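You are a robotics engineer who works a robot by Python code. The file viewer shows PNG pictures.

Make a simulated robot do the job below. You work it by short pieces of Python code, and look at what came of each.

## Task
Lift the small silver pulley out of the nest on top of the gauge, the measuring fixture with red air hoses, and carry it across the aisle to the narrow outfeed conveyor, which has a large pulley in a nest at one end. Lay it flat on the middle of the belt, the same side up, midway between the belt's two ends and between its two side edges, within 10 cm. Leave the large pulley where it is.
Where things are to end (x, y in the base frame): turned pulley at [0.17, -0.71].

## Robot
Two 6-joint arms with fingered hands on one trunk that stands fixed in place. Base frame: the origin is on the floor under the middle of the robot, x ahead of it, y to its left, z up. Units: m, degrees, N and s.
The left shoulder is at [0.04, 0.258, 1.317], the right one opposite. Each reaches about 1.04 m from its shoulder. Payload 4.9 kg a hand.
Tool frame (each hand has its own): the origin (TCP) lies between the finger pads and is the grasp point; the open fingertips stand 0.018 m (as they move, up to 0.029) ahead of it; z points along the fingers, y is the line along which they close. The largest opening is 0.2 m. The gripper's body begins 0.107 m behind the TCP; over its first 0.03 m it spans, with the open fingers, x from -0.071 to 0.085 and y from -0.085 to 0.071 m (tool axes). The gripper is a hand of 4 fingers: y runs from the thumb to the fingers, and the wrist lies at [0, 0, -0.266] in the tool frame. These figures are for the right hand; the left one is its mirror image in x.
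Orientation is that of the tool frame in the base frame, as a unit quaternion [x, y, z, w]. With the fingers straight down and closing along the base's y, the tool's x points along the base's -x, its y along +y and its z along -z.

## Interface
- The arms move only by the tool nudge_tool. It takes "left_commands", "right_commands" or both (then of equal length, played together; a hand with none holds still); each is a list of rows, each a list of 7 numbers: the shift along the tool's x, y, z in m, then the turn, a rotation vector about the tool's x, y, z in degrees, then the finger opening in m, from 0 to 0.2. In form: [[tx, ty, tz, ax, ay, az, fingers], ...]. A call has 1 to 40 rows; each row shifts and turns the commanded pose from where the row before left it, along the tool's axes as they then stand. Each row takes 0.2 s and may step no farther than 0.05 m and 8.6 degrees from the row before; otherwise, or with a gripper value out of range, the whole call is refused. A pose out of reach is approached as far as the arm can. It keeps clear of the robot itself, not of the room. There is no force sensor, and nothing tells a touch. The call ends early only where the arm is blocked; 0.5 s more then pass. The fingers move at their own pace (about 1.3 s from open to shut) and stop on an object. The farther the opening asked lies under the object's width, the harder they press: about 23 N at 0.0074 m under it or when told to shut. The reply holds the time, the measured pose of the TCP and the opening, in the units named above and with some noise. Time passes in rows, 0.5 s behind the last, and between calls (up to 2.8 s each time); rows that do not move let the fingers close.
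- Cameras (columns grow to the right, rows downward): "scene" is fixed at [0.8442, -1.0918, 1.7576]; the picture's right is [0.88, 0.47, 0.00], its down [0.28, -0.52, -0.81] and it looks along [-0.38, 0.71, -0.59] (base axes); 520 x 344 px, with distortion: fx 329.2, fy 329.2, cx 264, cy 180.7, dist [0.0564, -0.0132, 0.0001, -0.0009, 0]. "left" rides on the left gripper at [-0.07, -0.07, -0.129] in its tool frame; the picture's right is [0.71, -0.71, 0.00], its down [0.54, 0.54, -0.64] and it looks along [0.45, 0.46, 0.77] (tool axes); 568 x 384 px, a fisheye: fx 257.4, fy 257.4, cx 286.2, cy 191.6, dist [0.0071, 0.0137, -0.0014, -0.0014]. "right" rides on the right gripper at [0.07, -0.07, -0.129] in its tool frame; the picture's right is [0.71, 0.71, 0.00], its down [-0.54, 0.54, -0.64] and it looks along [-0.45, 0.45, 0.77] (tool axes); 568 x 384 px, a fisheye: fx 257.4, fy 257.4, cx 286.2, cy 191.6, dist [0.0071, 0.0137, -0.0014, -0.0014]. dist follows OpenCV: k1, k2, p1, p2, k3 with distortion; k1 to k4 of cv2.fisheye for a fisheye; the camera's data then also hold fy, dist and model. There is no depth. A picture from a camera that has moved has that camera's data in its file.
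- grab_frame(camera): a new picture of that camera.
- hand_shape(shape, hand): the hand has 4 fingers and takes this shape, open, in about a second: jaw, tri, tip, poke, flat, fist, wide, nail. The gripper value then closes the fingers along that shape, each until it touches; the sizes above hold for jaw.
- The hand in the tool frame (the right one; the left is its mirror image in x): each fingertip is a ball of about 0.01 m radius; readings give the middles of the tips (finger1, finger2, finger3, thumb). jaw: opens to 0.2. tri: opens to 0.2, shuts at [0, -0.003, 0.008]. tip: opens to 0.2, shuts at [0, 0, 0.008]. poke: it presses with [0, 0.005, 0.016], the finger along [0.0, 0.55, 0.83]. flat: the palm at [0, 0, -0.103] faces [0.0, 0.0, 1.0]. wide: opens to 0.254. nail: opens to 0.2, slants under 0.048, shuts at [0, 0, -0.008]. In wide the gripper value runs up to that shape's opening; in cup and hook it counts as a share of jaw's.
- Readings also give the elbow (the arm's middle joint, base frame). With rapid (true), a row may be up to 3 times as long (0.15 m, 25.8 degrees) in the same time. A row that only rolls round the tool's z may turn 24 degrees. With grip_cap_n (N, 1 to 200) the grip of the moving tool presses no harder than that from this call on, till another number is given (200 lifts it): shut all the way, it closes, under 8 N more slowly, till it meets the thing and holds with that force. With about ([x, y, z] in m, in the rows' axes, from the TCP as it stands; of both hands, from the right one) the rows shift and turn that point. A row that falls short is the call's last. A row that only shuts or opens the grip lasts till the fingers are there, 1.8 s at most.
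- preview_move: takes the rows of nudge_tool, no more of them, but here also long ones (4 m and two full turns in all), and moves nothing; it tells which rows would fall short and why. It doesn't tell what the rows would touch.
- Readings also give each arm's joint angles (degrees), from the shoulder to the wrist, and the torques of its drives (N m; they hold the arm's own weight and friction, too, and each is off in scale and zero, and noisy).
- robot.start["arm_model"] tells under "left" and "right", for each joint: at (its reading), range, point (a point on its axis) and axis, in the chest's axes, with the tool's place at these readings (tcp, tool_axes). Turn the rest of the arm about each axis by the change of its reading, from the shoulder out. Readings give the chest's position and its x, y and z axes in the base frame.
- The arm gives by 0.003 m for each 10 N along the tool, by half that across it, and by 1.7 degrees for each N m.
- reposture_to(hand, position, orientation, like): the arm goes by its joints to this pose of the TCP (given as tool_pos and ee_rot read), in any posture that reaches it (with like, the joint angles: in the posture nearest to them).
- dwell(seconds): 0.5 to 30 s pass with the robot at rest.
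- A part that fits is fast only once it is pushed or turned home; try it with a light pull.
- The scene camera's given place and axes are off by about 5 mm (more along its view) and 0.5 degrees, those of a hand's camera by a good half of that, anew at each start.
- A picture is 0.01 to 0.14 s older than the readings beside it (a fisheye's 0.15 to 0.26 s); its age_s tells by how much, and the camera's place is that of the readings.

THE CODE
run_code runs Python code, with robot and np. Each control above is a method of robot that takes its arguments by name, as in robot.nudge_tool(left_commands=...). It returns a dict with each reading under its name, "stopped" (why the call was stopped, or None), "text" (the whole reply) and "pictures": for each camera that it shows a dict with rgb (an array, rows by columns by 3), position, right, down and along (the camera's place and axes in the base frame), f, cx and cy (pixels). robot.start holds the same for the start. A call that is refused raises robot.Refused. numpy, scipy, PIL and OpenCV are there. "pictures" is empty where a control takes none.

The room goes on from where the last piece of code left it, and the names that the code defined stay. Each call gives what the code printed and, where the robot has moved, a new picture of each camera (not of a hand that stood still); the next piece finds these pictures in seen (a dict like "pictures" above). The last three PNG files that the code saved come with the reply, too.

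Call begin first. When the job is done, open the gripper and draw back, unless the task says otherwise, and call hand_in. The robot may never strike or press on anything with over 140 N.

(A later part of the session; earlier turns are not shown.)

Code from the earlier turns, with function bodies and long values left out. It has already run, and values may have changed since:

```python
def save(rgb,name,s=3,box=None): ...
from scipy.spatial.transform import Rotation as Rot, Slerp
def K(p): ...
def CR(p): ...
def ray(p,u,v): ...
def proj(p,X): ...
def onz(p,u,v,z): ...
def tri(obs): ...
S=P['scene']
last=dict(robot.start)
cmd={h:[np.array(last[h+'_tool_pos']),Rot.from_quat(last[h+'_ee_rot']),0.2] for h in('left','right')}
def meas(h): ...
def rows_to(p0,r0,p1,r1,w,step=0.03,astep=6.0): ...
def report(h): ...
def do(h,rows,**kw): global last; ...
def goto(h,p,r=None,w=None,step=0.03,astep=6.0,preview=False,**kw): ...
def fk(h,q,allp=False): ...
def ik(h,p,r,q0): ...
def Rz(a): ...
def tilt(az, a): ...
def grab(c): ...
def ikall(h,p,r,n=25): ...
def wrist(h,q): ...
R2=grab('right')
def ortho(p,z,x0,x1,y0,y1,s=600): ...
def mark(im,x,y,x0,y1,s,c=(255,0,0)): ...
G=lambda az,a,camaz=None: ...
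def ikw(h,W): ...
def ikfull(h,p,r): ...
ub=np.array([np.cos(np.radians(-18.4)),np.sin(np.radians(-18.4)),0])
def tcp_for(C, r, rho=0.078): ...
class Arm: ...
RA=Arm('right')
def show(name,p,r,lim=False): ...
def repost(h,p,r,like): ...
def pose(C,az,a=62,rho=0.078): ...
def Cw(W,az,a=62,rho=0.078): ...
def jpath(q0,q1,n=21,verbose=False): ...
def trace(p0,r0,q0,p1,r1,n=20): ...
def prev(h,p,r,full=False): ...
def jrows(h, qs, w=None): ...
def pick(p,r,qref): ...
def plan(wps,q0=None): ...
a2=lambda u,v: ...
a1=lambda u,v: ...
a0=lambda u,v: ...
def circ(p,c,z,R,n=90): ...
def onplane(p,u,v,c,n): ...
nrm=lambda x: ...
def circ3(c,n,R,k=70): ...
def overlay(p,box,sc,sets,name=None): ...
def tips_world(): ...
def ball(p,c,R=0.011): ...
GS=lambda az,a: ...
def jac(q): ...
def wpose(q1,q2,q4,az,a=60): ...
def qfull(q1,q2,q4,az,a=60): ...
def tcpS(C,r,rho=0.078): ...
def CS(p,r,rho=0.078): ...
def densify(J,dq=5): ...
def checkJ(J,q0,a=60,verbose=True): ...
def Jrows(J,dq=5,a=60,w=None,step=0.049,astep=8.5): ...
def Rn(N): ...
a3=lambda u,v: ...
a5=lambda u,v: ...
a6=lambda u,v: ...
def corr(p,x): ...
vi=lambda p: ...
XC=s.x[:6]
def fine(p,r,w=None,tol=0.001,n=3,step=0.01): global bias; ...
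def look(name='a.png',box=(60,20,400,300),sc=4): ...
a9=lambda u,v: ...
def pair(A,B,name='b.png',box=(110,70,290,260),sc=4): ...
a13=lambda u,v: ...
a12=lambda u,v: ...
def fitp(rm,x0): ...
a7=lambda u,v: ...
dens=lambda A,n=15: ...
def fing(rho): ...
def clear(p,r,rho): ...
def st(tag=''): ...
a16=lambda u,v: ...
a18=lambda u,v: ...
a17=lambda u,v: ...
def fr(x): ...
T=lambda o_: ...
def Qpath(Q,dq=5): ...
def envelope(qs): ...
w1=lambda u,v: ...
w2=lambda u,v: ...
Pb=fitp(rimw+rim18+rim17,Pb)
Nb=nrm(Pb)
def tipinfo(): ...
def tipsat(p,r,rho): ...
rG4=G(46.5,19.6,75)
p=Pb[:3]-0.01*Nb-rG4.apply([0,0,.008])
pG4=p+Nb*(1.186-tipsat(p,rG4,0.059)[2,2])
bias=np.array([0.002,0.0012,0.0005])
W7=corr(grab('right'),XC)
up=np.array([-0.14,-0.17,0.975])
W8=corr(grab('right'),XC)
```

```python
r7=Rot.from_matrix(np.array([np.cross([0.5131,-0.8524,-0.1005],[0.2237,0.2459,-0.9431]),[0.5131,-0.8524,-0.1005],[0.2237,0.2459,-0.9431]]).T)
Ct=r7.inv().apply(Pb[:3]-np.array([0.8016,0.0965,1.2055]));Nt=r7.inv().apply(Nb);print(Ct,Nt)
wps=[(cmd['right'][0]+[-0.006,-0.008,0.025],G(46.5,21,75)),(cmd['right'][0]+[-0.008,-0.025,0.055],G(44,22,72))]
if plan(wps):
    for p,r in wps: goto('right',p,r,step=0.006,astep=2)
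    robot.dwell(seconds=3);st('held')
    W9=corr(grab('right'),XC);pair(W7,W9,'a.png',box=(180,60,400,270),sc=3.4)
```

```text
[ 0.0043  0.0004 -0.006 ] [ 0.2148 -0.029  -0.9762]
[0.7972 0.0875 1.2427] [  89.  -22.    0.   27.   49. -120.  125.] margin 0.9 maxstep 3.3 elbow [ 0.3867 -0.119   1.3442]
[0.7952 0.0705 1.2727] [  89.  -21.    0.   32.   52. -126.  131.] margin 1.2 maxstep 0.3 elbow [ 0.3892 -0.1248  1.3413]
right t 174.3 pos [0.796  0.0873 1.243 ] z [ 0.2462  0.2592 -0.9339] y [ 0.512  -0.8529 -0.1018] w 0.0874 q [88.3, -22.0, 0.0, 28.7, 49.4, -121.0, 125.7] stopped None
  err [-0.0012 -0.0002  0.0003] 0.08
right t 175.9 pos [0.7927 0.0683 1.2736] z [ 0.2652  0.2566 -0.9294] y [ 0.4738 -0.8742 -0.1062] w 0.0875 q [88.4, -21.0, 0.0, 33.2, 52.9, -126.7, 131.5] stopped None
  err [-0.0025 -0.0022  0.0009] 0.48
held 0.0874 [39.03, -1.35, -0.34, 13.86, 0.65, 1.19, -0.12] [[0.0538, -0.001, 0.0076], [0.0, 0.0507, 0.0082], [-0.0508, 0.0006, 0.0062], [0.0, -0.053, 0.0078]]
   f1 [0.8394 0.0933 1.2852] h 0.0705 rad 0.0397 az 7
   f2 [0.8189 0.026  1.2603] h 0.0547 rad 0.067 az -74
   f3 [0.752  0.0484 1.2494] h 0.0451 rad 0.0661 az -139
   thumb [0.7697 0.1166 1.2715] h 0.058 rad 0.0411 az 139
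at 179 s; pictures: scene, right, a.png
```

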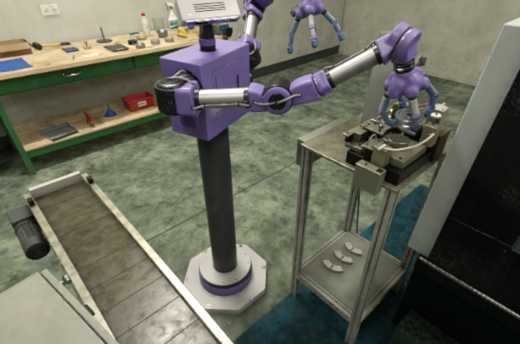

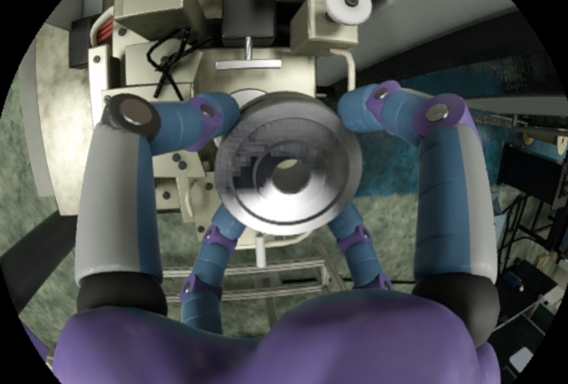

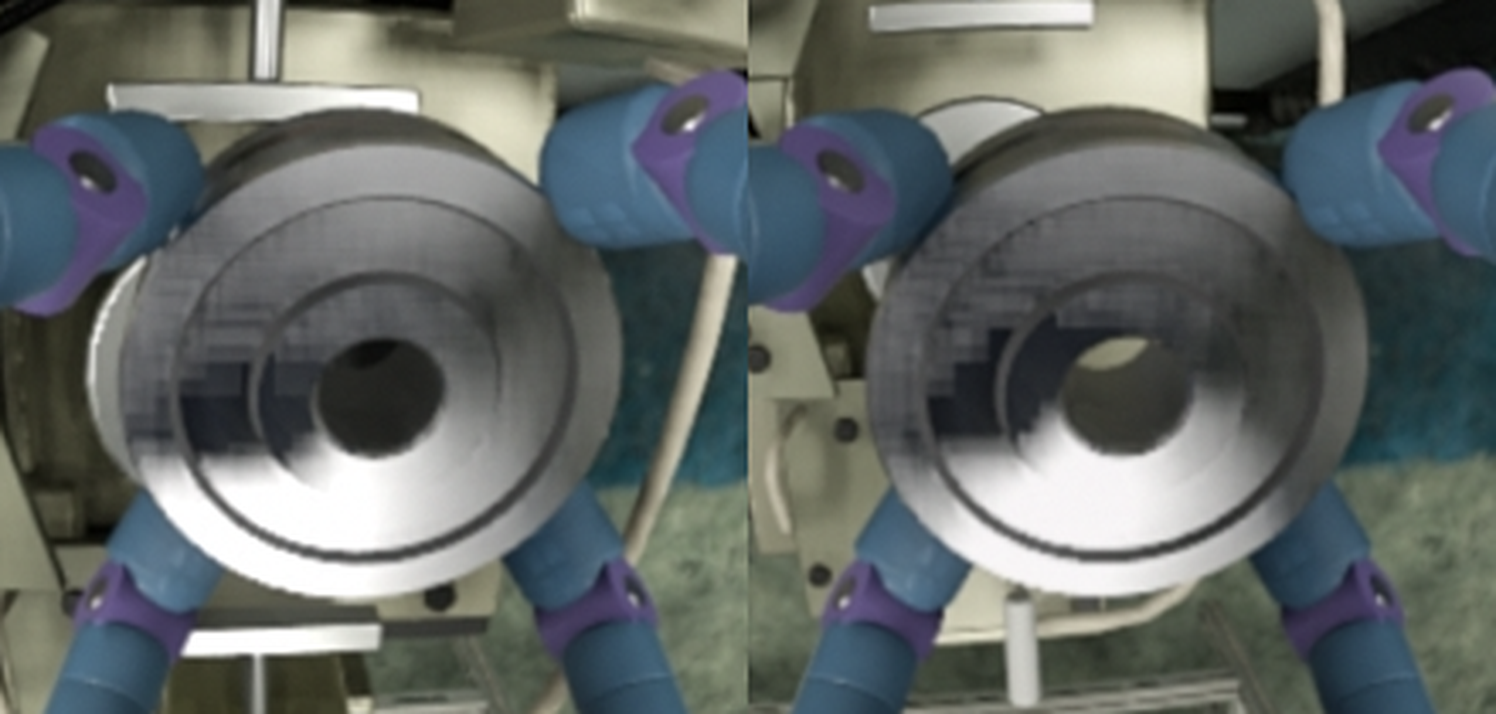

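```python
def flat(az):
    r=Rn(r7.apply(Nt)).inv()*r7;z=r.apply([0,0,1]);return Rz(az-np.degrees(np.arctan2(z[1],z[0])))*r
rP=flat(160);print(rP.apply(Nt),rP.apply([0,0,1]))
TH=0.032
def place_pose(sft,r,ztop=0.90+TH): return np.array([.17,-.71,ztop])+sft*ub-r.apply(Ct)
for sft in (0.21,0.22,0.23,0.24): print(sft,[x.round(0).tolist() for x in RA.ik(place_pose(sft,rP),rP) if x[5]<0])
pP=place_pose(0.23,rP)
carry=[(np.array([0.803,-0.03,1.275]),G(35,26,68)),(np.array([0.81,-0.17,1.25]),G(15,26,68)),(np.array([0.79,-0.30,1.13]),G(0,20,80)),(np.array([0.72,-0.48,1.06]),G(-10,12,108)),(np.array([0.59,-0.65,1.03]),G(0,2,145))]
plan(carry+[(pP+[0.055,0.005,0.07],G(160,7,190)),(pP+[0.02,0,0.025],rP),(pP,rP)])
for p,r in carry:
    res=goto('right',p,r,step=0.018,astep=4)
    if res['stopped'] or last['right_width']<0.08: break
st('over aisle');W10=corr(grab('right'),XC);pair(W7,W10,'a.png',box=(180,60,400,270),sc=3.4);save(W10['rgb'],'b.png',2.5)
```

```text
[-0. -0.  1.] [-0.2037  0.0741 -0.9762]
0.21 [[-36.0, 103.0, 0.0, 68.0, 141.0, -88.0, -61.0], [-1.0, 77.0, 0.0, 68.0, 119.0, -119.0, -44.0]]
0.22 [[-43.0, 107.0, 0.0, 65.0, 147.0, -84.0, -65.0], [5.0, 73.0, 0.0, 65.0, 115.0, -125.0, -42.0]]
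0.23 [[-47.0, 111.0, 0.0, 63.0, 152.0, -82.0, -68.0], [11.0, 69.0, 0.0, 63.0, 112.0, -130.0, -41.0]]
0.24 [[-52.0, 114.0, 0.0, 60.0, 157.0, -81.0, -71.0], [16.0, 66.0, 0.0, 60.0, 109.0, -133.0, -41.0]]
[ 0.803 -0.03   1.275] [  77.  -15.    0.   55.   59. -138.  137.] margin 2.3 maxstep 1.7 elbow [ 0.3989 -0.1623  1.2692]
[ 0.81 -0.17  1.25] [  70.   -6.    0.   66.   59. -144.  130.] margin 8.5 maxstep 0.7 elbow [ 0.4005 -0.2197  1.2228]
[ 0.79 -0.3   1.13] [  58.    5.    0.   72.   59. -142.  109.] margin 17.6 maxstep 1.3 elbow [ 0.3735 -0.2876  1.149 ]
[ 0.72 -0.48  1.06] [  50.   24.    0.   73.   77. -146.   77.] margin 16.7 maxstep 2.1 elbow [ 0.3232 -0.4092  1.124 ]
[ 0.59 -0.65  1.03] [  41.   47.    0.   70.  102. -151.   37.] margin 12.0 maxstep 2.6 elbow [ 0.2313 -0.5299  1.1443]
[ 0.4455 -0.7795  0.9952] [  24.   66.    0.   63.  112. -140.  -26.] margin 13.0 maxstep 3.5 elbow [ 0.131  -0.6002  1.1945]
[ 0.4105 -0.7845  0.9502] [  20.   66.    0.   60.  111. -139.  -36.] margin 24.4 maxstep 0.5 elbow [ 0.1237 -0.598   1.1838]
[ 0.3905 -0.7845  0.9252] [  11.   69.    0.   63.  112. -130.  -41.] margin 25.2 maxstep 0.5 elbow [ 0.0977 -0.6068  1.193 ]
right t 181.1 pos [ 0.8034 -0.0324  1.2732] z [ 0.3588  0.2515 -0.8989] y [ 0.4058 -0.9093 -0.0924] w 0.0874 q [76.8, -14.8, 0.0, 55.7, 59.3, -138.9, 137.1] stopped None
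  err [ 0.0004 -0.0024 -0.0018] 0.15
right t 183.1 pos [ 0.8076 -0.1715  1.2505] z [ 0.4256  0.1157 -0.8975] y [ 0.3821 -0.922   0.0623] w 0.0869 q [70.0, -5.8, 0.0, 66.9, 60.2, -144.6, 130.7] stopped None
  err [-0.0024 -0.0015  0.0005] 0.37
right t 185.5 pos [ 0.7894 -0.301   1.1297] z [ 0.343  -0.0017 -0.9393] y [ 0.5365 -0.8205  0.1974] w 0.0871 q [58.1, 4.6, 0.0, 71.9, 59.6, -142.5, 109.5] stopped None
  err [-0.0006 -0.001  -0.0003] 0.18
right t 188.4 pos [ 0.7181 -0.4827  1.0594] z [ 0.2041 -0.0361 -0.9783] y [ 0.8701 -0.4514  0.1981] w 0.0871 q [49.8, 24.3, 0.0, 73.0, 77.0, -146.0, 77.2] stopped None
  err [-0.0019 -0.0027 -0.0006] 0.08
right t 191.6 pos [ 0.5882 -0.6511  1.0286] z [ 0.0325  0.0015 -0.9995] y [0.9839 0.176  0.0323] w 0.0871 q [40.2, 47.2, 0.0, 70.6, 102.1, -151.1, 37.3] stopped None
  err [-0.0018 -0.0011 -0.0014] 0.21
over aisle 0.0871 [27.07, 16.73, -0.38, 10.04, 0.17, 0.04, -0.12] [[0.056, -0.001, 0.007], [0.0, 0.0507, 0.0082], [-0.0504, -0.0011, 0.0073], [0.0, -0.053, 0.0078]]
   f1 [ 0.5776 -0.5965  1.0215] h -0.0963 rad 0.7476 az -108
   f2 [ 0.6383 -0.6427  1.0222] h -0.0936 rad 0.7756 az -103
   f3 [ 0.596  -0.7013  1.0217] h -0.085 rad 0.8422 az -105
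   thumb [ 0.5362 -0.6607  1.0193] h -0.0888 rad 0.8214 az -110
at 192 s; pictures: scene, right, a.png, b.png
```

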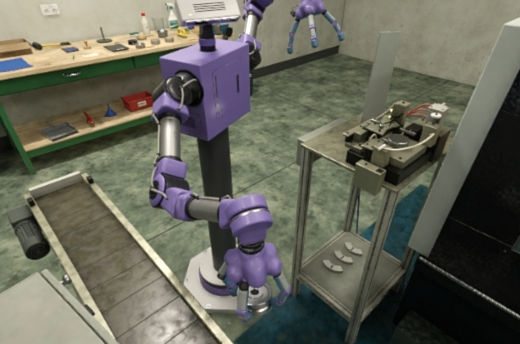

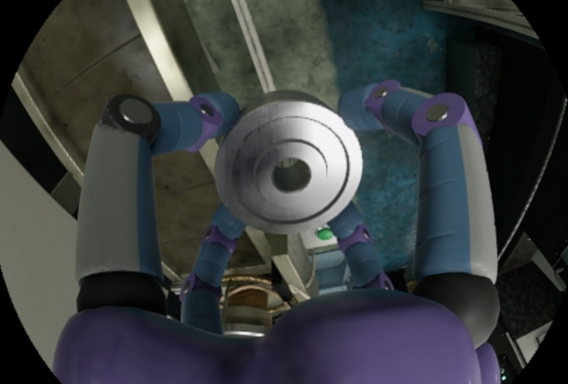

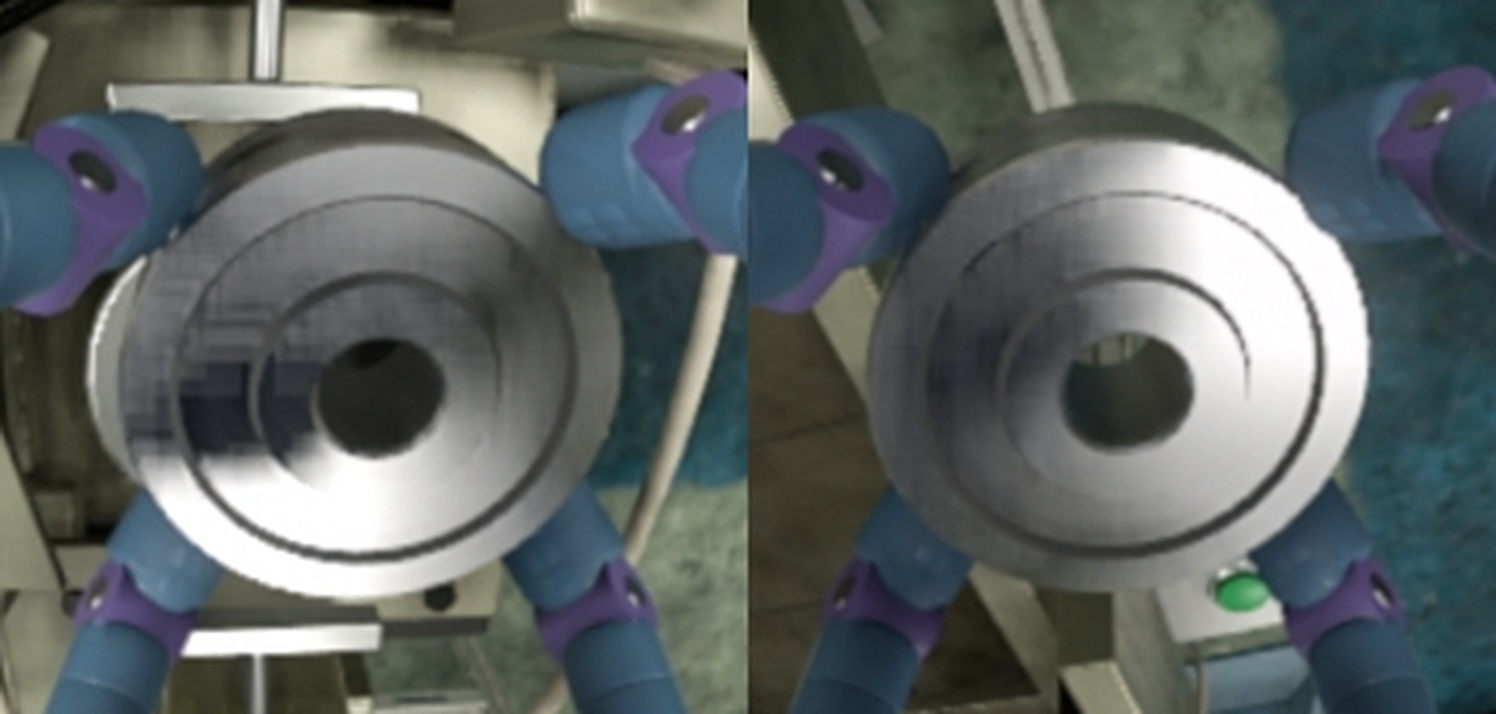

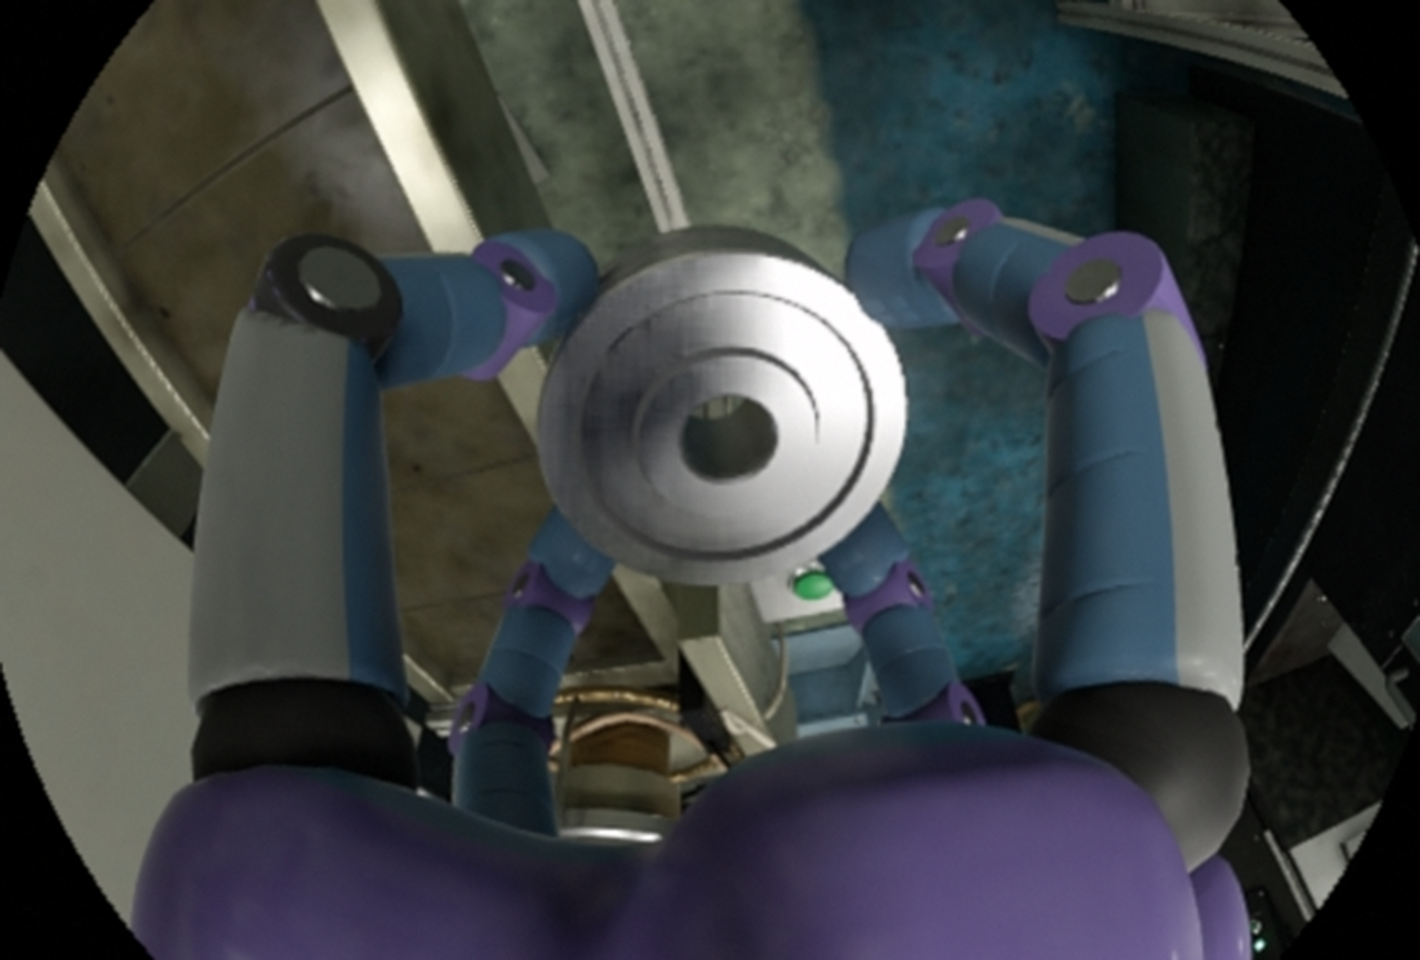

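```python
R2c=corr(R2,XC)
def online(A,uv,B,l0,l1):
    o,d=ray(A,*uv);ob,d0=ray(B,*l0);_,d1=ray(B,*l1);n=np.cross(d0,d1);return o+d*((ob-o)@n)/(d@n)
for uv in [(3,353),(100,460),(188,546)]: print('cabinet lower edge',online(W10,np.array(uv)/2.5,R2c,np.array([582,545])/2.5,np.array([950,578])/2.5))
for uv in [(160,822),(250,915),(340,1020)]: print('cabinet top edge',online(S,np.array(uv)/3,R2c,np.array([540,775])/2.5,np.array([695,793])/2.5))
for uv in [(355,88),(240,160),(128,245)]: print('seam',online(W10,np.array(uv)/2.5,R2c,np.array([714,360])/2.5,np.array([672,485])/2.5))
for uv in [(320,0),(380,140),(432,250)]: print('near rail inner edge',online(W10,np.array(uv)/2.5,R2c,np.array([520,303])/2.5,np.array([815,388])/2.5))
ims=[ortho(p,0.90,0.2,0.8,-1.0,-0.6,1100) for p in (W10,R2c)]
for im in ims:
    for sft in (0.23,): X=np.array([.17,-.71,0])+sft*ub;mark(im,X[0],X[1],0.2,-0.6,1100)
save(np.hstack(ims),'a.png',1)
```

```text
cabinet lower edge [ 0.3665 -0.9323  0.9671]
cabinet lower edge [ 0.4464 -0.9425  0.968 ]
cabinet lower edge [ 0.5145 -0.9478  0.972 ]
cabinet top edge [ 0.3109 -0.9186  1.2492]
cabinet top edge [ 0.4152 -0.9374  1.2495]
cabinet top edge [ 0.5079 -0.957   1.2487]
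seam [ 0.4328 -0.7357  0.8702]
seam [ 0.4119 -0.7984  0.8841]
seam [ 0.3863 -0.8742  0.9029]
near rail inner edge [ 0.7958 -0.3048  1.8562]
near rail inner edge [ 0.4262 -0.8446  0.6745]
near rail inner edge [ 0.514  -0.729   0.9328]
at 192 s; pictures: a.png
```

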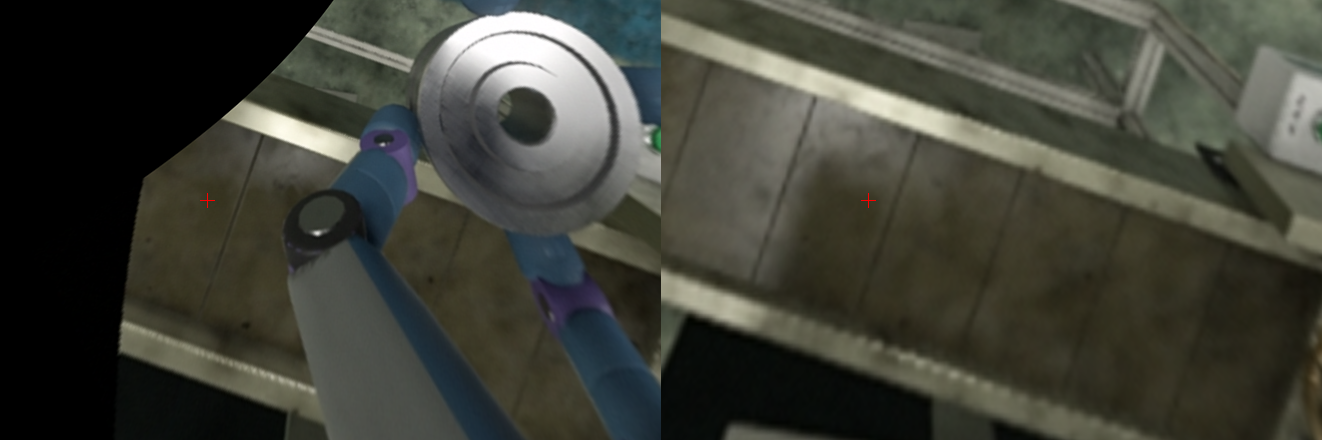

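```python
def tipinfo():
    p,r=meas('right');C=p+r.apply(Ct);n=r.apply(Nt)
    print('   pulley top centre',C,'normal',n,'tips z',tips_world()[:,2])
goto('right',pP+[0.06,0.01,0.07],G(160,7,190),step=0.015,astep=4);st()
W11=corr(grab('right'),XC)
goto('right',pP+[0.015,0,0.028],rP,step=0.01,astep=2);st()
W12=corr(grab('right'),XC)
save(W11['rgb'],'a.png',2.5);save(W12['rgb'],'b.png',2.5)
```

```text
right t 195.1 pos [ 0.449  -0.7783  0.9954] z [-0.1137  0.0445 -0.9925] y [ 0.5753  0.8174 -0.0293] w 0.0871 q [25.1, 65.7, 0.0, 63.2, 111.4, -140.3, -25.6] stopped None
  err [-0.0015 -0.0038  0.0002] 0.28
 0.0871 [19.54, 26.55, -0.33, 6.12, -0.01, -0.37, 0.04] [[0.056, -0.001, 0.007], [0.0, 0.0507, 0.0082], [-0.0504, -0.0011, 0.0073], [0.0, -0.053, 0.0078]]
   pulley top centre [ 0.4466 -0.7756  1.0023] normal [-0.082   0.0562  0.995 ] tips z [0.9954 0.9862 0.9827 0.9896]
right t 197.4 pos [ 0.4044 -0.7872  0.9527] z [-0.1993  0.0721 -0.9773] y [ 0.4654  0.8846 -0.0296] w 0.0866 q [17.5, 67.7, 0.0, 61.5, 112.8, -137.0, -37.0] stopped None
  err [-0.0011 -0.0027 -0.0005] 0.37
 0.0866 [17.69, 29.16, -0.49, 5.68, 0.09, -0.43, -0.06] [[0.0559, -0.0004, 0.0075], [0.0, 0.0507, 0.0082], [-0.0504, -0.0011, 0.0073], [0.0, -0.053, 0.0078]]
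   pulley top centre [ 0.4023 -0.7852  0.9598] normal [-0.0047  0.001   1.    ] tips z [0.9574 0.9436 0.9353 0.9468]
at 198 s; pictures: scene, right, a.png, b.png
```

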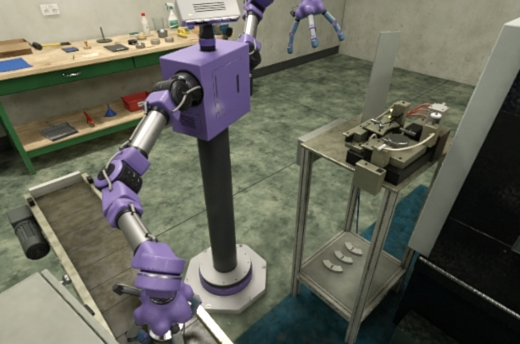

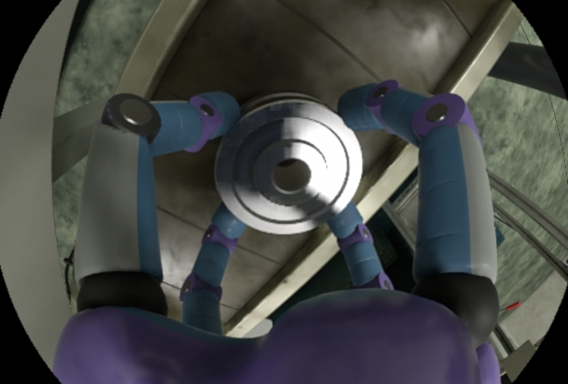

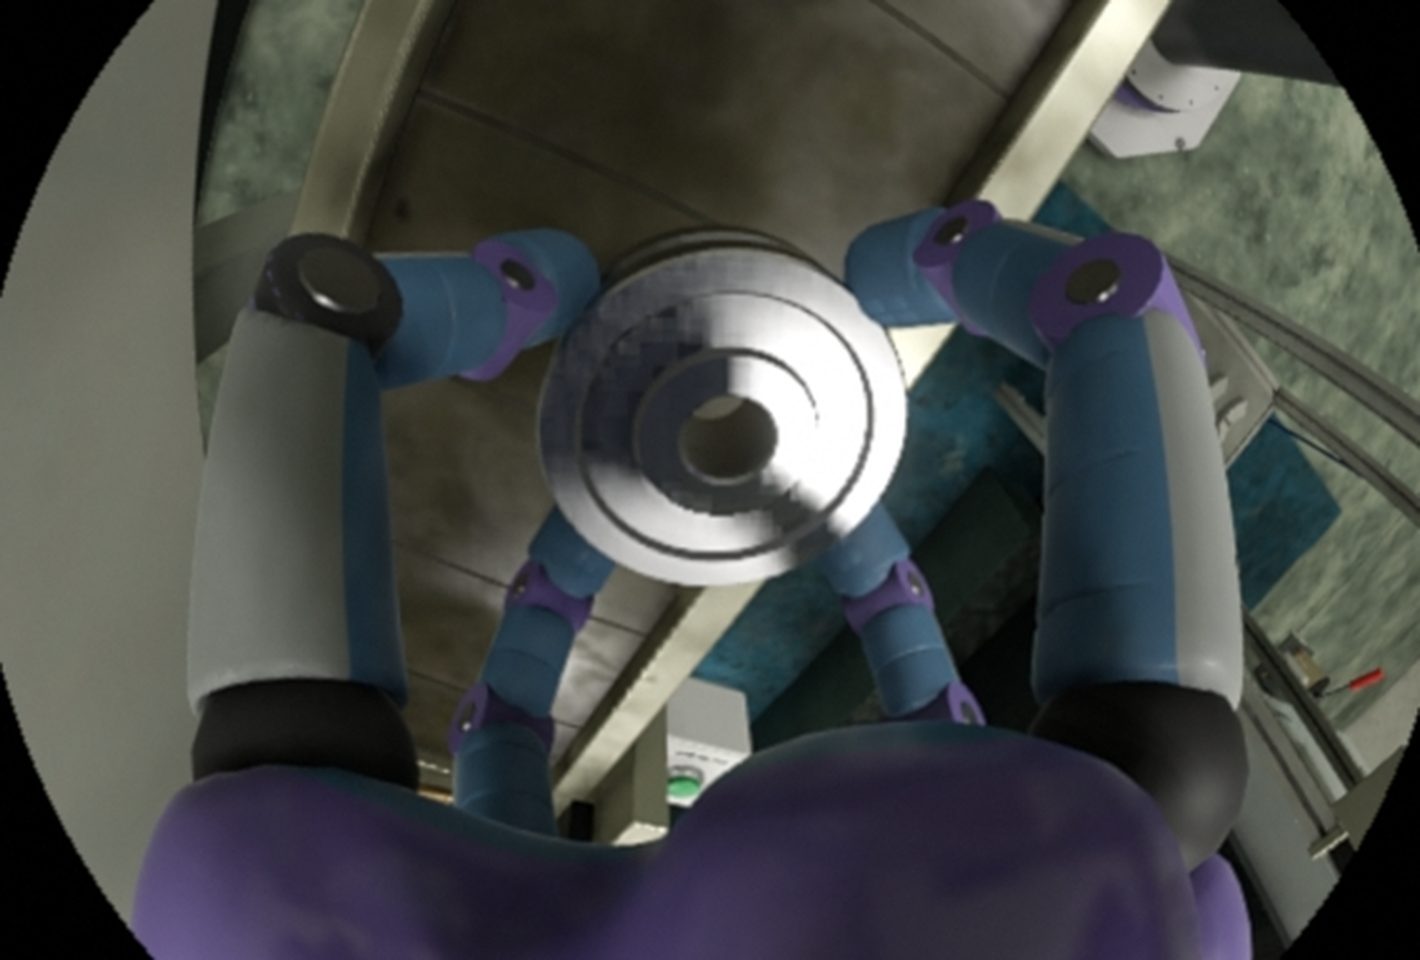

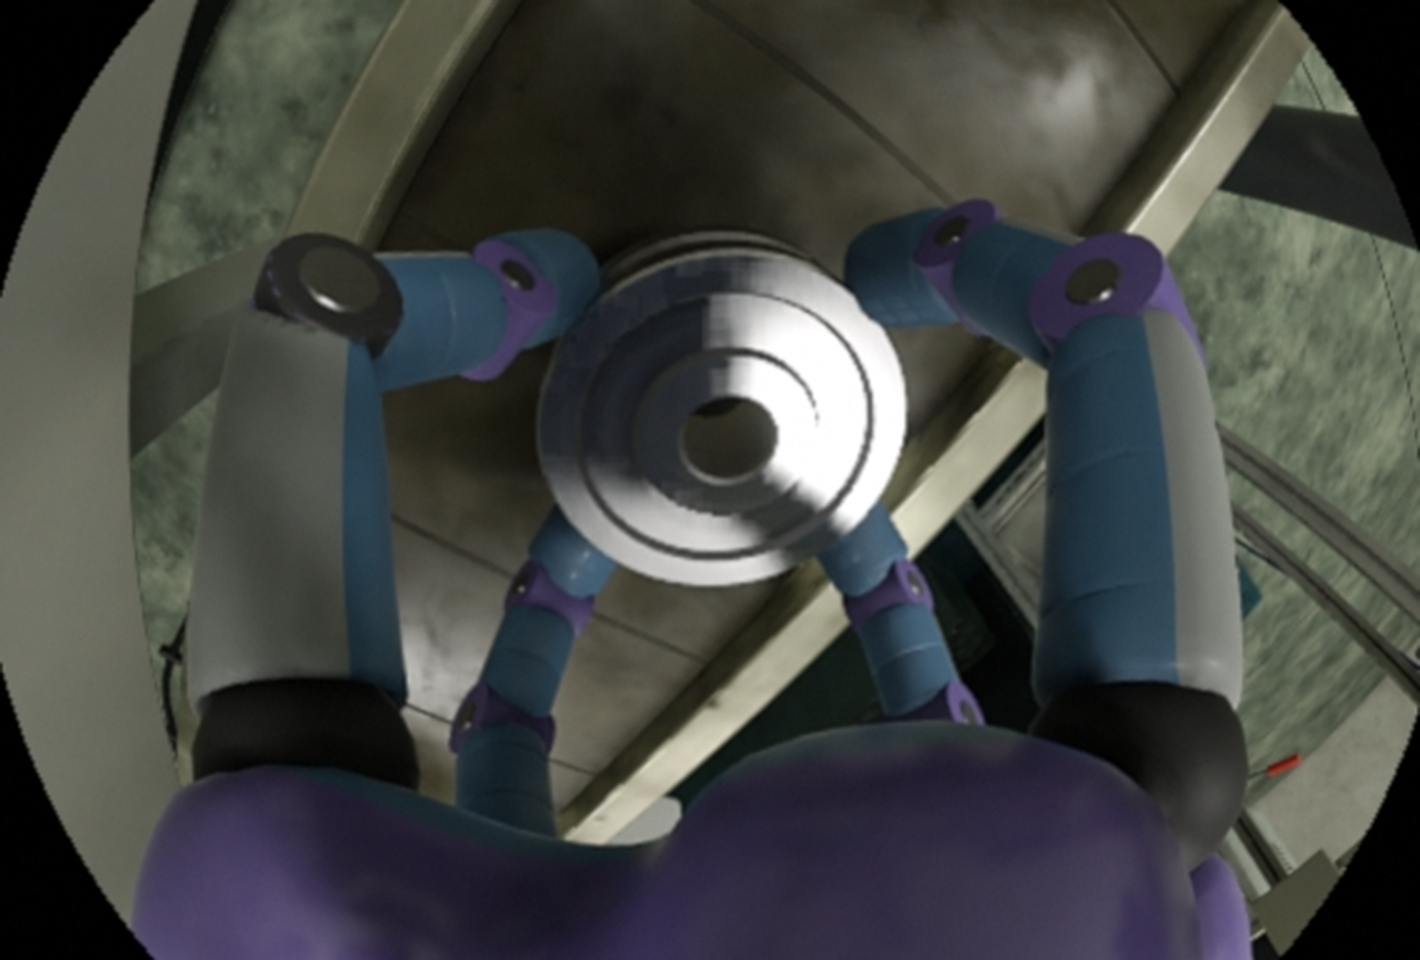

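```python
print('stain',tri([(W10,165/2.5,314/2.5),(W11,403/2.5,210/2.5)]))
for uv in [(870,0),(940,50),(1005,100)]: print('seam',online(W11,np.array(uv)/2.5,W12,np.array([697,0])/2.5,np.array([950,203])/2.5))
goto('right',pP+[0.003,0.002,0.012],step=0.005);st('12')
t0=np.array(last['right_joint torques'])
for k in range(7):
    goto('right',cmd['right'][0]-[0,0,0.0025],step=0.003);st('d%d'%k)
    dt=np.array(last['right_joint torques'])-t0;print('   dT',dt)
    if dt[0]<-2.5 and dt[1]<-2.5: break
```

```text
stain (array([ 0.4236, -0.8951,  0.8995]), [0.0015, 0.0015])
seam [ 0.323  -0.7386  0.891 ]
seam [ 0.3327 -0.7064  0.8849]
seam [ 0.3443 -0.6791  0.8933]
right t 199.3 pos [ 0.3932 -0.7849  0.9369] z [-0.1956  0.071  -0.9781] y [ 0.4639  0.8854 -0.0285] w 0.0866 q [10.9, 70.3, 0.0, 63.8, 113.7, -130.2, -39.8] stopped None
  err [-0.0003 -0.0024 -0.0003] 0.52
12 0.0866 [16.5, 29.72, -0.63, 4.48, 0.0, -0.55, -0.11] [[0.0559, -0.0004, 0.0075], [0.0, 0.0507, 0.0082], [-0.0504, -0.0011, 0.0073], [0.0, -0.053, 0.0078]]
   pulley top centre [ 0.3909 -0.783   0.9437] normal [-0.0061  0.0034  1.    ] tips z [0.9412 0.9274 0.9193 0.9308]
right t 200.4 pos [ 0.3923 -0.7844  0.9348] z [-0.1974  0.0716 -0.9777] y [ 0.4655  0.8846 -0.0292] w 0.0866 q [11.0, 70.1, 0.0, 63.5, 113.3, -130.0, -40.0] stopped None
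  err [-0.0012 -0.0019  0.0001] 0.46
d0 0.0866 [16.01, 31.27, -0.33, 4.53, 0.04, -0.46, -0.17] [[0.0559, -0.0004, 0.0075], [0.0, 0.0507, 0.0082], [-0.0504, -0.0011, 0.0073], [0.0, -0.053, 0.0078]]
   pulley top centre [ 0.39   -0.7824  0.9416] normal [-0.0061  0.0034  1.    ] tips z [0.9391 0.9253 0.9172 0.9287]
   dT [-0.49  1.55  0.3   0.05  0.04  0.09 -0.06]
right t 201.4 pos [ 0.3933 -0.7834  0.9315] z [-0.1974  0.0716 -0.9777] y [ 0.4655  0.8846 -0.0292] w 0.0866 q [10.9, 69.9, 0.0, 63.7, 113.0, -129.7, -40.1] stopped None
  err [-0.0002 -0.0009 -0.0007] 0.46
d1 0.0866 [16.47, 30.31, -0.53, 4.18, 0.06, -0.47, -0.11] [[0.0559, -0.0004, 0.0075], [0.0, 0.0507, 0.0082], [-0.0504, -0.0011, 0.0073], [0.0, -0.053, 0.0078]]
   pulley top centre [ 0.3909 -0.7817  0.9382] normal [-0.0061  0.0034  1.    ] tips z [0.9357 0.9219 0.9138 0.9253]
   dT [-0.03  0.59  0.1  -0.3   0.06  0.08  0.  ]
right t 202.6 pos [ 0.3918 -0.7836  0.9291] z [-0.1974  0.0716 -0.9777] y [ 0.4655  0.8846 -0.0292] w 0.0867 q [10.6, 69.9, 0.0, 63.5, 112.8, -129.2, -40.6] stopped None
  err [-0.0017 -0.0011 -0.0006] 0.46
d2 0.0867 [14.94, 29.73, -0.3, 4.03, 0.11, -0.22, -0.1] [[0.0551, -0.0007, 0.0069], [0.0, 0.0507, 0.0082], [-0.0504, -0.0011, 0.0073], [0.0, -0.053, 0.0078]]
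   pulley top centre [ 0.3895 -0.7817  0.9359] normal [-0.0066  0.0012  1.    ] tips z [0.9339 0.9197 0.9115 0.9229]
   dT [-1.56  0.01  0.33 -0.45  0.11  0.33  0.01]
right t 203.7 pos [ 0.3926 -0.7837  0.9285] z [-0.1951  0.0729 -0.9781] y [ 0.4641  0.8854 -0.0266] w 0.0864 q [10.9, 69.7, 0.0, 63.3, 112.6, -129.1, -40.8] stopped None
  err [-0.0009 -0.0012  0.0013] 0.52
d3 0.0864 [14.78, 27.04, -0.27, 4.58, 0.5, 0.4, -0.11] [[0.0543, -0.0018, 0.0067], [0.0008, 0.0501, 0.0081], [-0.0504, -0.0011, 0.0073], [0.0, -0.053, 0.0078]]
   pulley top centre [ 0.3903 -0.7819  0.9352] normal [-0.0086  0.0017  1.    ] tips z [0.9331 0.9193 0.9109 0.9222]
   dT [-1.72 -2.68  0.36  0.1   0.5   0.95  0.  ]
right t 204.6 pos [ 0.3925 -0.7849  0.9275] z [-0.1907  0.0741 -0.9788] y [ 0.4661  0.8844 -0.0239] w 0.0869 q [10.8, 69.7, 0.0, 63.0, 112.3, -128.6, -41.4] stopped None
  err [-0.001  -0.0024  0.0028] 0.78
d4 0.0869 [12.65, 24.76, -0.2, 2.89, 0.08, 0.35, -0.06] [[0.0562, -0.0023, 0.0065], [0.0027, 0.0491, 0.0081], [-0.049, -0.002, 0.0069], [0.0, -0.053, 0.0078]]
   pulley top centre [ 0.3901 -0.783   0.9343] normal [-0.0112  0.0003  0.9999] tips z [0.9327 0.9189 0.9108 0.9211]
   dT [-3.85 -4.96  0.43 -1.59  0.08  0.9   0.05]
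at 205 s; pictures: scene, right
```

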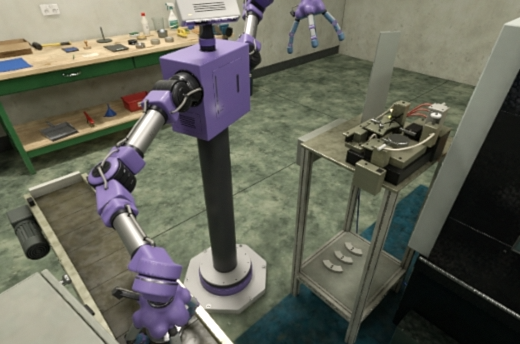

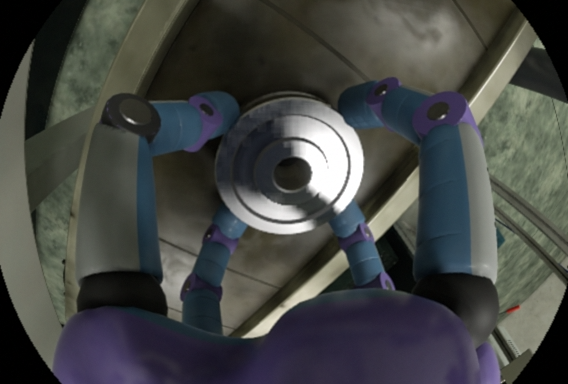

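```python
goto('right',cmd['right'][0]+[0,0,0.001],w=0.0,grip_cap_n=3);st('soft')
goto('right',cmd['right'][0]+[0,0,0.003],w=0.106,grip_cap_n=200);st('open')
goto('right',cmd['right'][0]+[0.008,0,0.03],step=0.006);st('up')
W13=corr(grab('right'),XC)
wps=[(cmd['right'][0]+[0.04,0.01,0.05],G(160,10,190))]
if plan(wps):
    goto('right',*wps[0],w=0.13,step=0.015);st()
W14=corr(grab('right'),XC);save(W13['rgb'],'a.png',2.5);save(W14['rgb'],'b.png',2.5)
```

```text
right t 206.0 pos [ 0.3924 -0.7849  0.9278] z [-0.1985  0.0753 -0.9772] y [ 0.4603  0.8874 -0.0251] w 0.0879 q [11.4, 69.3, 0.0, 62.7, 112.3, -129.5, -41.3] stopped None
  err [-0.0011 -0.0024  0.0021] 0.34
soft 0.0881 [13.28, 25.91, -0.22, 3.63, 0.18, 0.12, -0.05] [[0.0567, -0.0009, 0.0084], [-0.0011, 0.052, 0.0078], [-0.0512, -0.001, 0.0071], [0.0, -0.0542, 0.0082]]
   pulley top centre [ 0.3901 -0.7832  0.9346] normal [-0.0067  0.001   1.    ] tips z [0.9314 0.9185 0.9102 0.9212]
right t 207.2 pos [ 0.3922 -0.7843  0.9286] z [-0.2004  0.0761 -0.9768] y [ 0.4624  0.8863 -0.0259] w 0.0961 q [12.0, 69.0, 0.0, 62.5, 112.2, -130.4, -40.8] stopped None
  err [-0.0013 -0.0018 -0.0001] 0.22
open 0.1058 [12.23, 24.54, -0.55, 3.26, 0.21, 0.29, -0.1] [[0.0637, -0.0003, 0.008], [-0.0014, 0.0621, 0.0078], [-0.0613, 0.0, 0.0069], [0.0006, -0.0629, 0.0085]]
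   pulley top centre [ 0.3901 -0.7821  0.9378] normal [-0.0047  0.0005  1.    ] tips z [0.9366 0.9214 0.9114 0.9245]
right t 209.8 pos [ 0.4019 -0.784   0.9583] z [-0.2023  0.0765 -0.9763] y [ 0.4623  0.8863 -0.0263] w 0.105 q [16.2, 68.9, 0.0, 62.6, 115.0, -137.4, -36.0] stopped None
  err [ 0.0004 -0.0015 -0.0004] 0.16
up 0.105 [14.73, 26.53, -0.07, 4.73, 0.04, -0.3, -0.15] [[0.0637, -0.0003, 0.008], [-0.0014, 0.0621, 0.0078], [-0.0633, 0.0001, 0.0076], [0.0006, -0.0629, 0.0085]]
   pulley top centre [ 0.3995 -0.782   0.965 ] normal [-0.0014 -0.0023  1.    ] tips z [0.9641 0.9486 0.9372 0.9517]
[ 0.4415 -0.7725  1.0087] [  28.   65.    0.   62.  117. -151.  -18.] margin 12.7 maxstep 1.1 elbow [ 0.1444 -0.5952  1.1916]
right t 211.8 pos [ 0.4411 -0.7742  1.0101] z [-0.1644  0.062  -0.9844] y [ 0.5676  0.8222 -0.043 ] w 0.1298 q [28.8, 64.5, 0.0, 61.8, 117.0, -151.9, -18.2] stopped None
  err [-0.0004 -0.0017  0.0014] 0.24
 0.1298 [16.69, 24.11, -0.71, 6.17, 0.09, -0.15, -0.11] [[0.0747, 0.0006, 0.0074], [-0.0004, 0.0742, 0.0083], [-0.0747, -0.0003, 0.0083], [-0.0014, -0.0733, 0.0083]]
   pulley top centre [ 0.439  -0.7716  1.0164] normal [-0.029   0.0388  0.9988] tips z [1.0151 0.9981 0.9889 1.0046]
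at 212 s; pictures: scene, right, a.png, b.png
```

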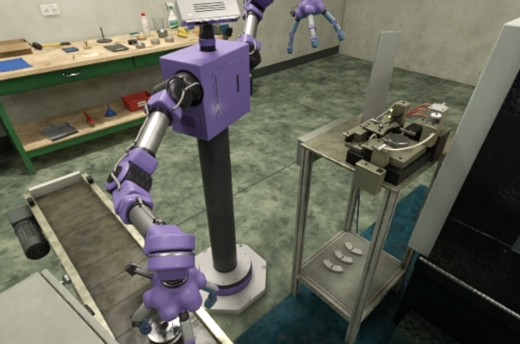

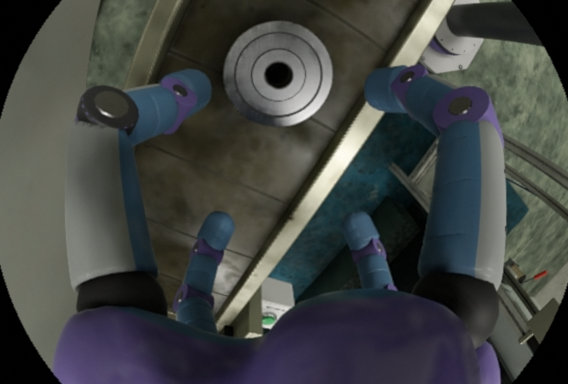

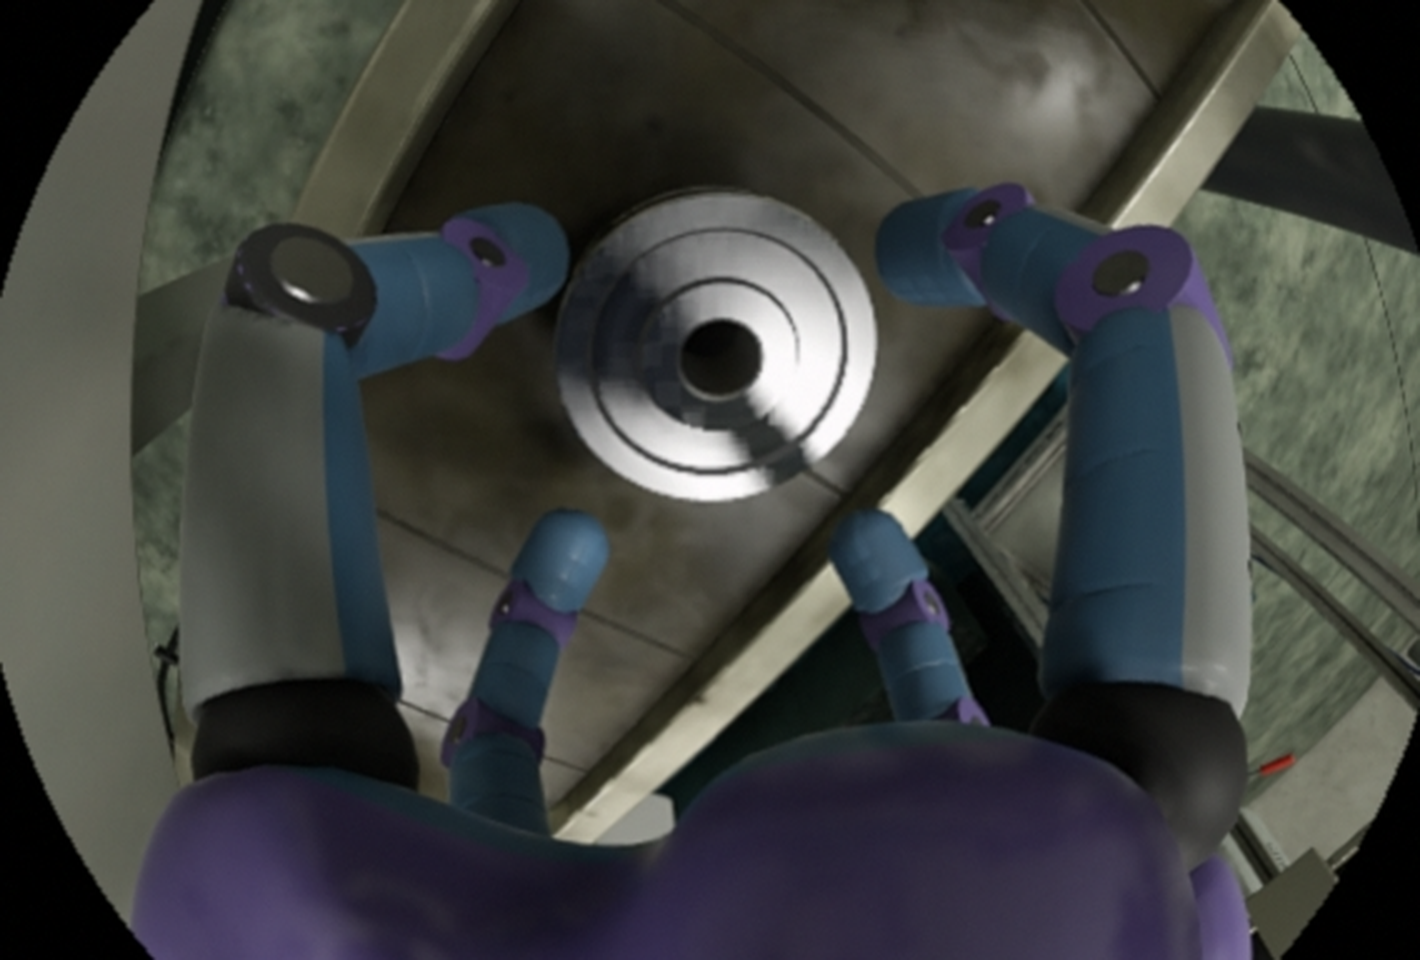

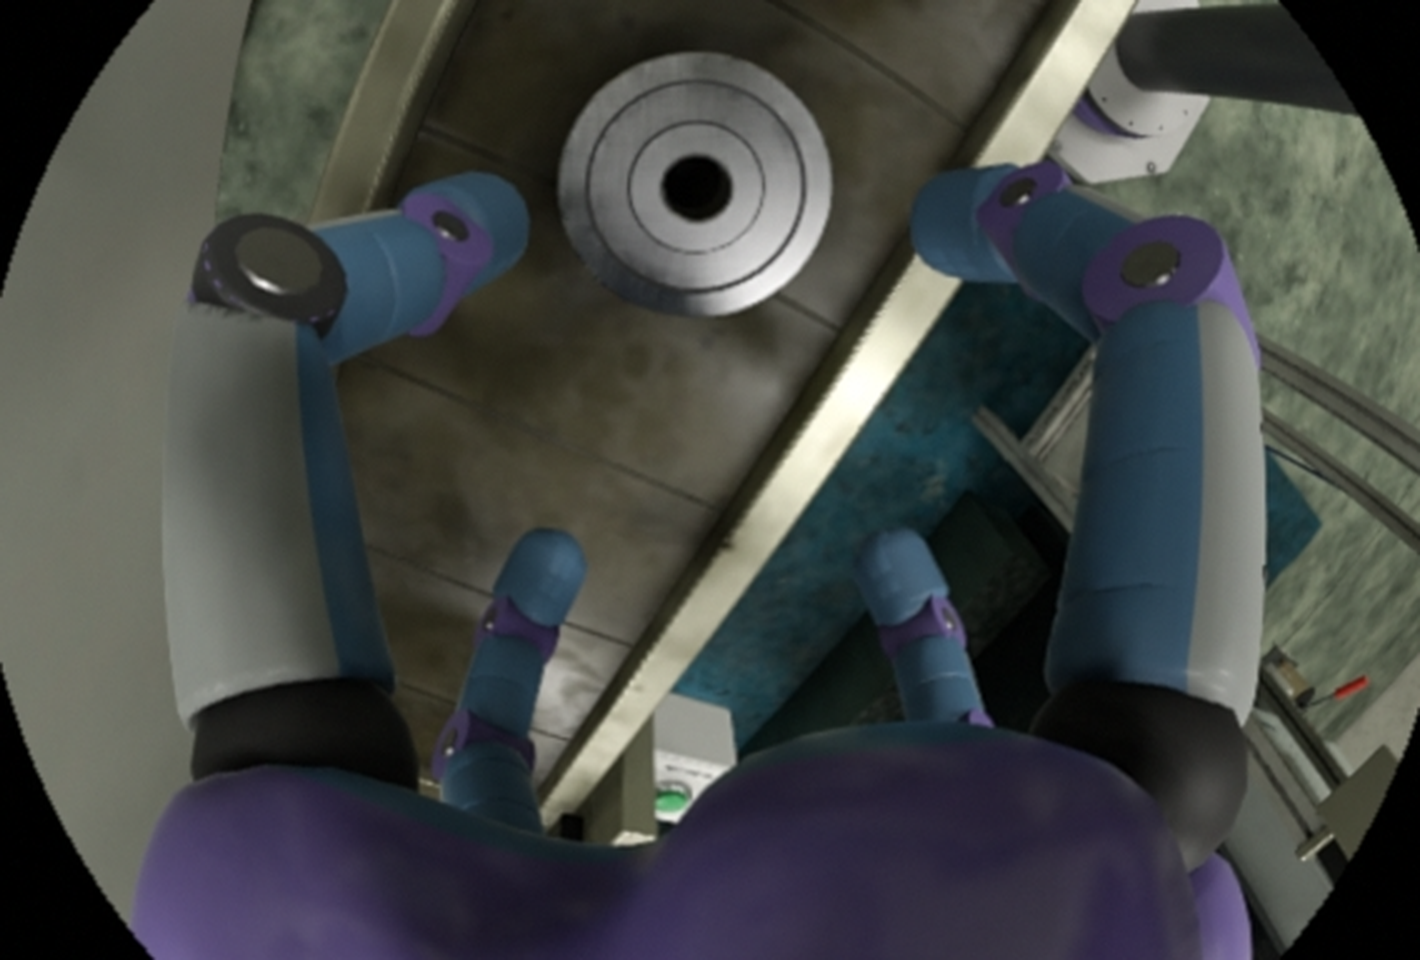

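```python
b14=lambda u,v:(W14,u/2.5-0.3,v/2.5-0.3);b13=lambda u,v:(W13,u/2.5-0.3,v/2.5-0.3)
PB=fitp([b14(558,188),b14(832,185),b14(697,51),b14(697,317),b14(598,93),b14(793,280),b13(557,350),b13(877,340),b13(717,193),b13(712,502)],np.array([.39,-.783,.934,.045,0,0]))
for sft in (0.23,0.15,0.08,0.03):
    for az in (165,180,195,210):
        r=GS(az,60);C=np.array([.17,-.71,.917])+sft*ub
        print(sft,az,[x.round(0).astype(int).tolist() for x in RA.ik(tcpS(C,r),r,False) if 0<x[1]<147])
```

```text
[ 0.3885 -0.7837  0.935  -0.0192  0.042 ] [ 0.0007 -0.0011 -0.0003 -0.0002 -0.      0.0002 -0.0009  0.0007  0.0001  0.    ] [-0.0015 -0.0007  0.001 ]
0.23 165 []
0.23 180 []
0.23 195 [[-88, 139, 0, 35, -89, 121, -40], [-88, 139, 0, 35, 174, -121, -137]]
0.23 210 [[-75, 137, 0, 57, -97, 105, -27], [-75, 137, 0, 57, 149, -105, -141]]
0.15 165 [[-91, 131, 0, 31, -87, 143, -42], [-91, 131, 0, 31, -155, -143, -110]]
0.15 180 [[-77, 130, 0, 50, -91, 124, -28], [-77, 130, 0, 50, 176, -124, -122]]
0.15 195 [[-68, 129, 0, 65, -101, 114, -20], [-68, 129, 0, 65, 154, -114, -126]]
0.15 210 [[-59, 125, 0, 79, -115, 108, -16], [-59, 125, 0, 79, 135, -108, -126]]
0.08 165 [[-67, 119, 0, 59, -96, 129, -19], [-67, 119, 0, 59, 177, -129, -106]]
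0.08 180 [[-60, 118, 0, 70, -107, 124, -16], [-60, 118, 0, 70, 159, -124, -110]]
0.08 195 [[-52, 114, 0, 82, -123, 122, -15], [-52, 114, 0, 82, 142, -122, -110]]
0.08 210 [[-42, 105, 0, 93, -148, 130, -21], [-42, 105, 0, 93, 126, -130, -107]]
0.03 165 [[-49, 104, 0, 71, -119, 138, -15], [-49, 104, 0, 71, 166, -138, -90]]
0.03 180 [[-39, 98, 0, 81, -143, 145, -23], [-39, 98, 0, 81, 153, -146, -86]]
0.03 195 []
0.03 210 []
at 212 s; pictures: none, as the robot has not moved
```

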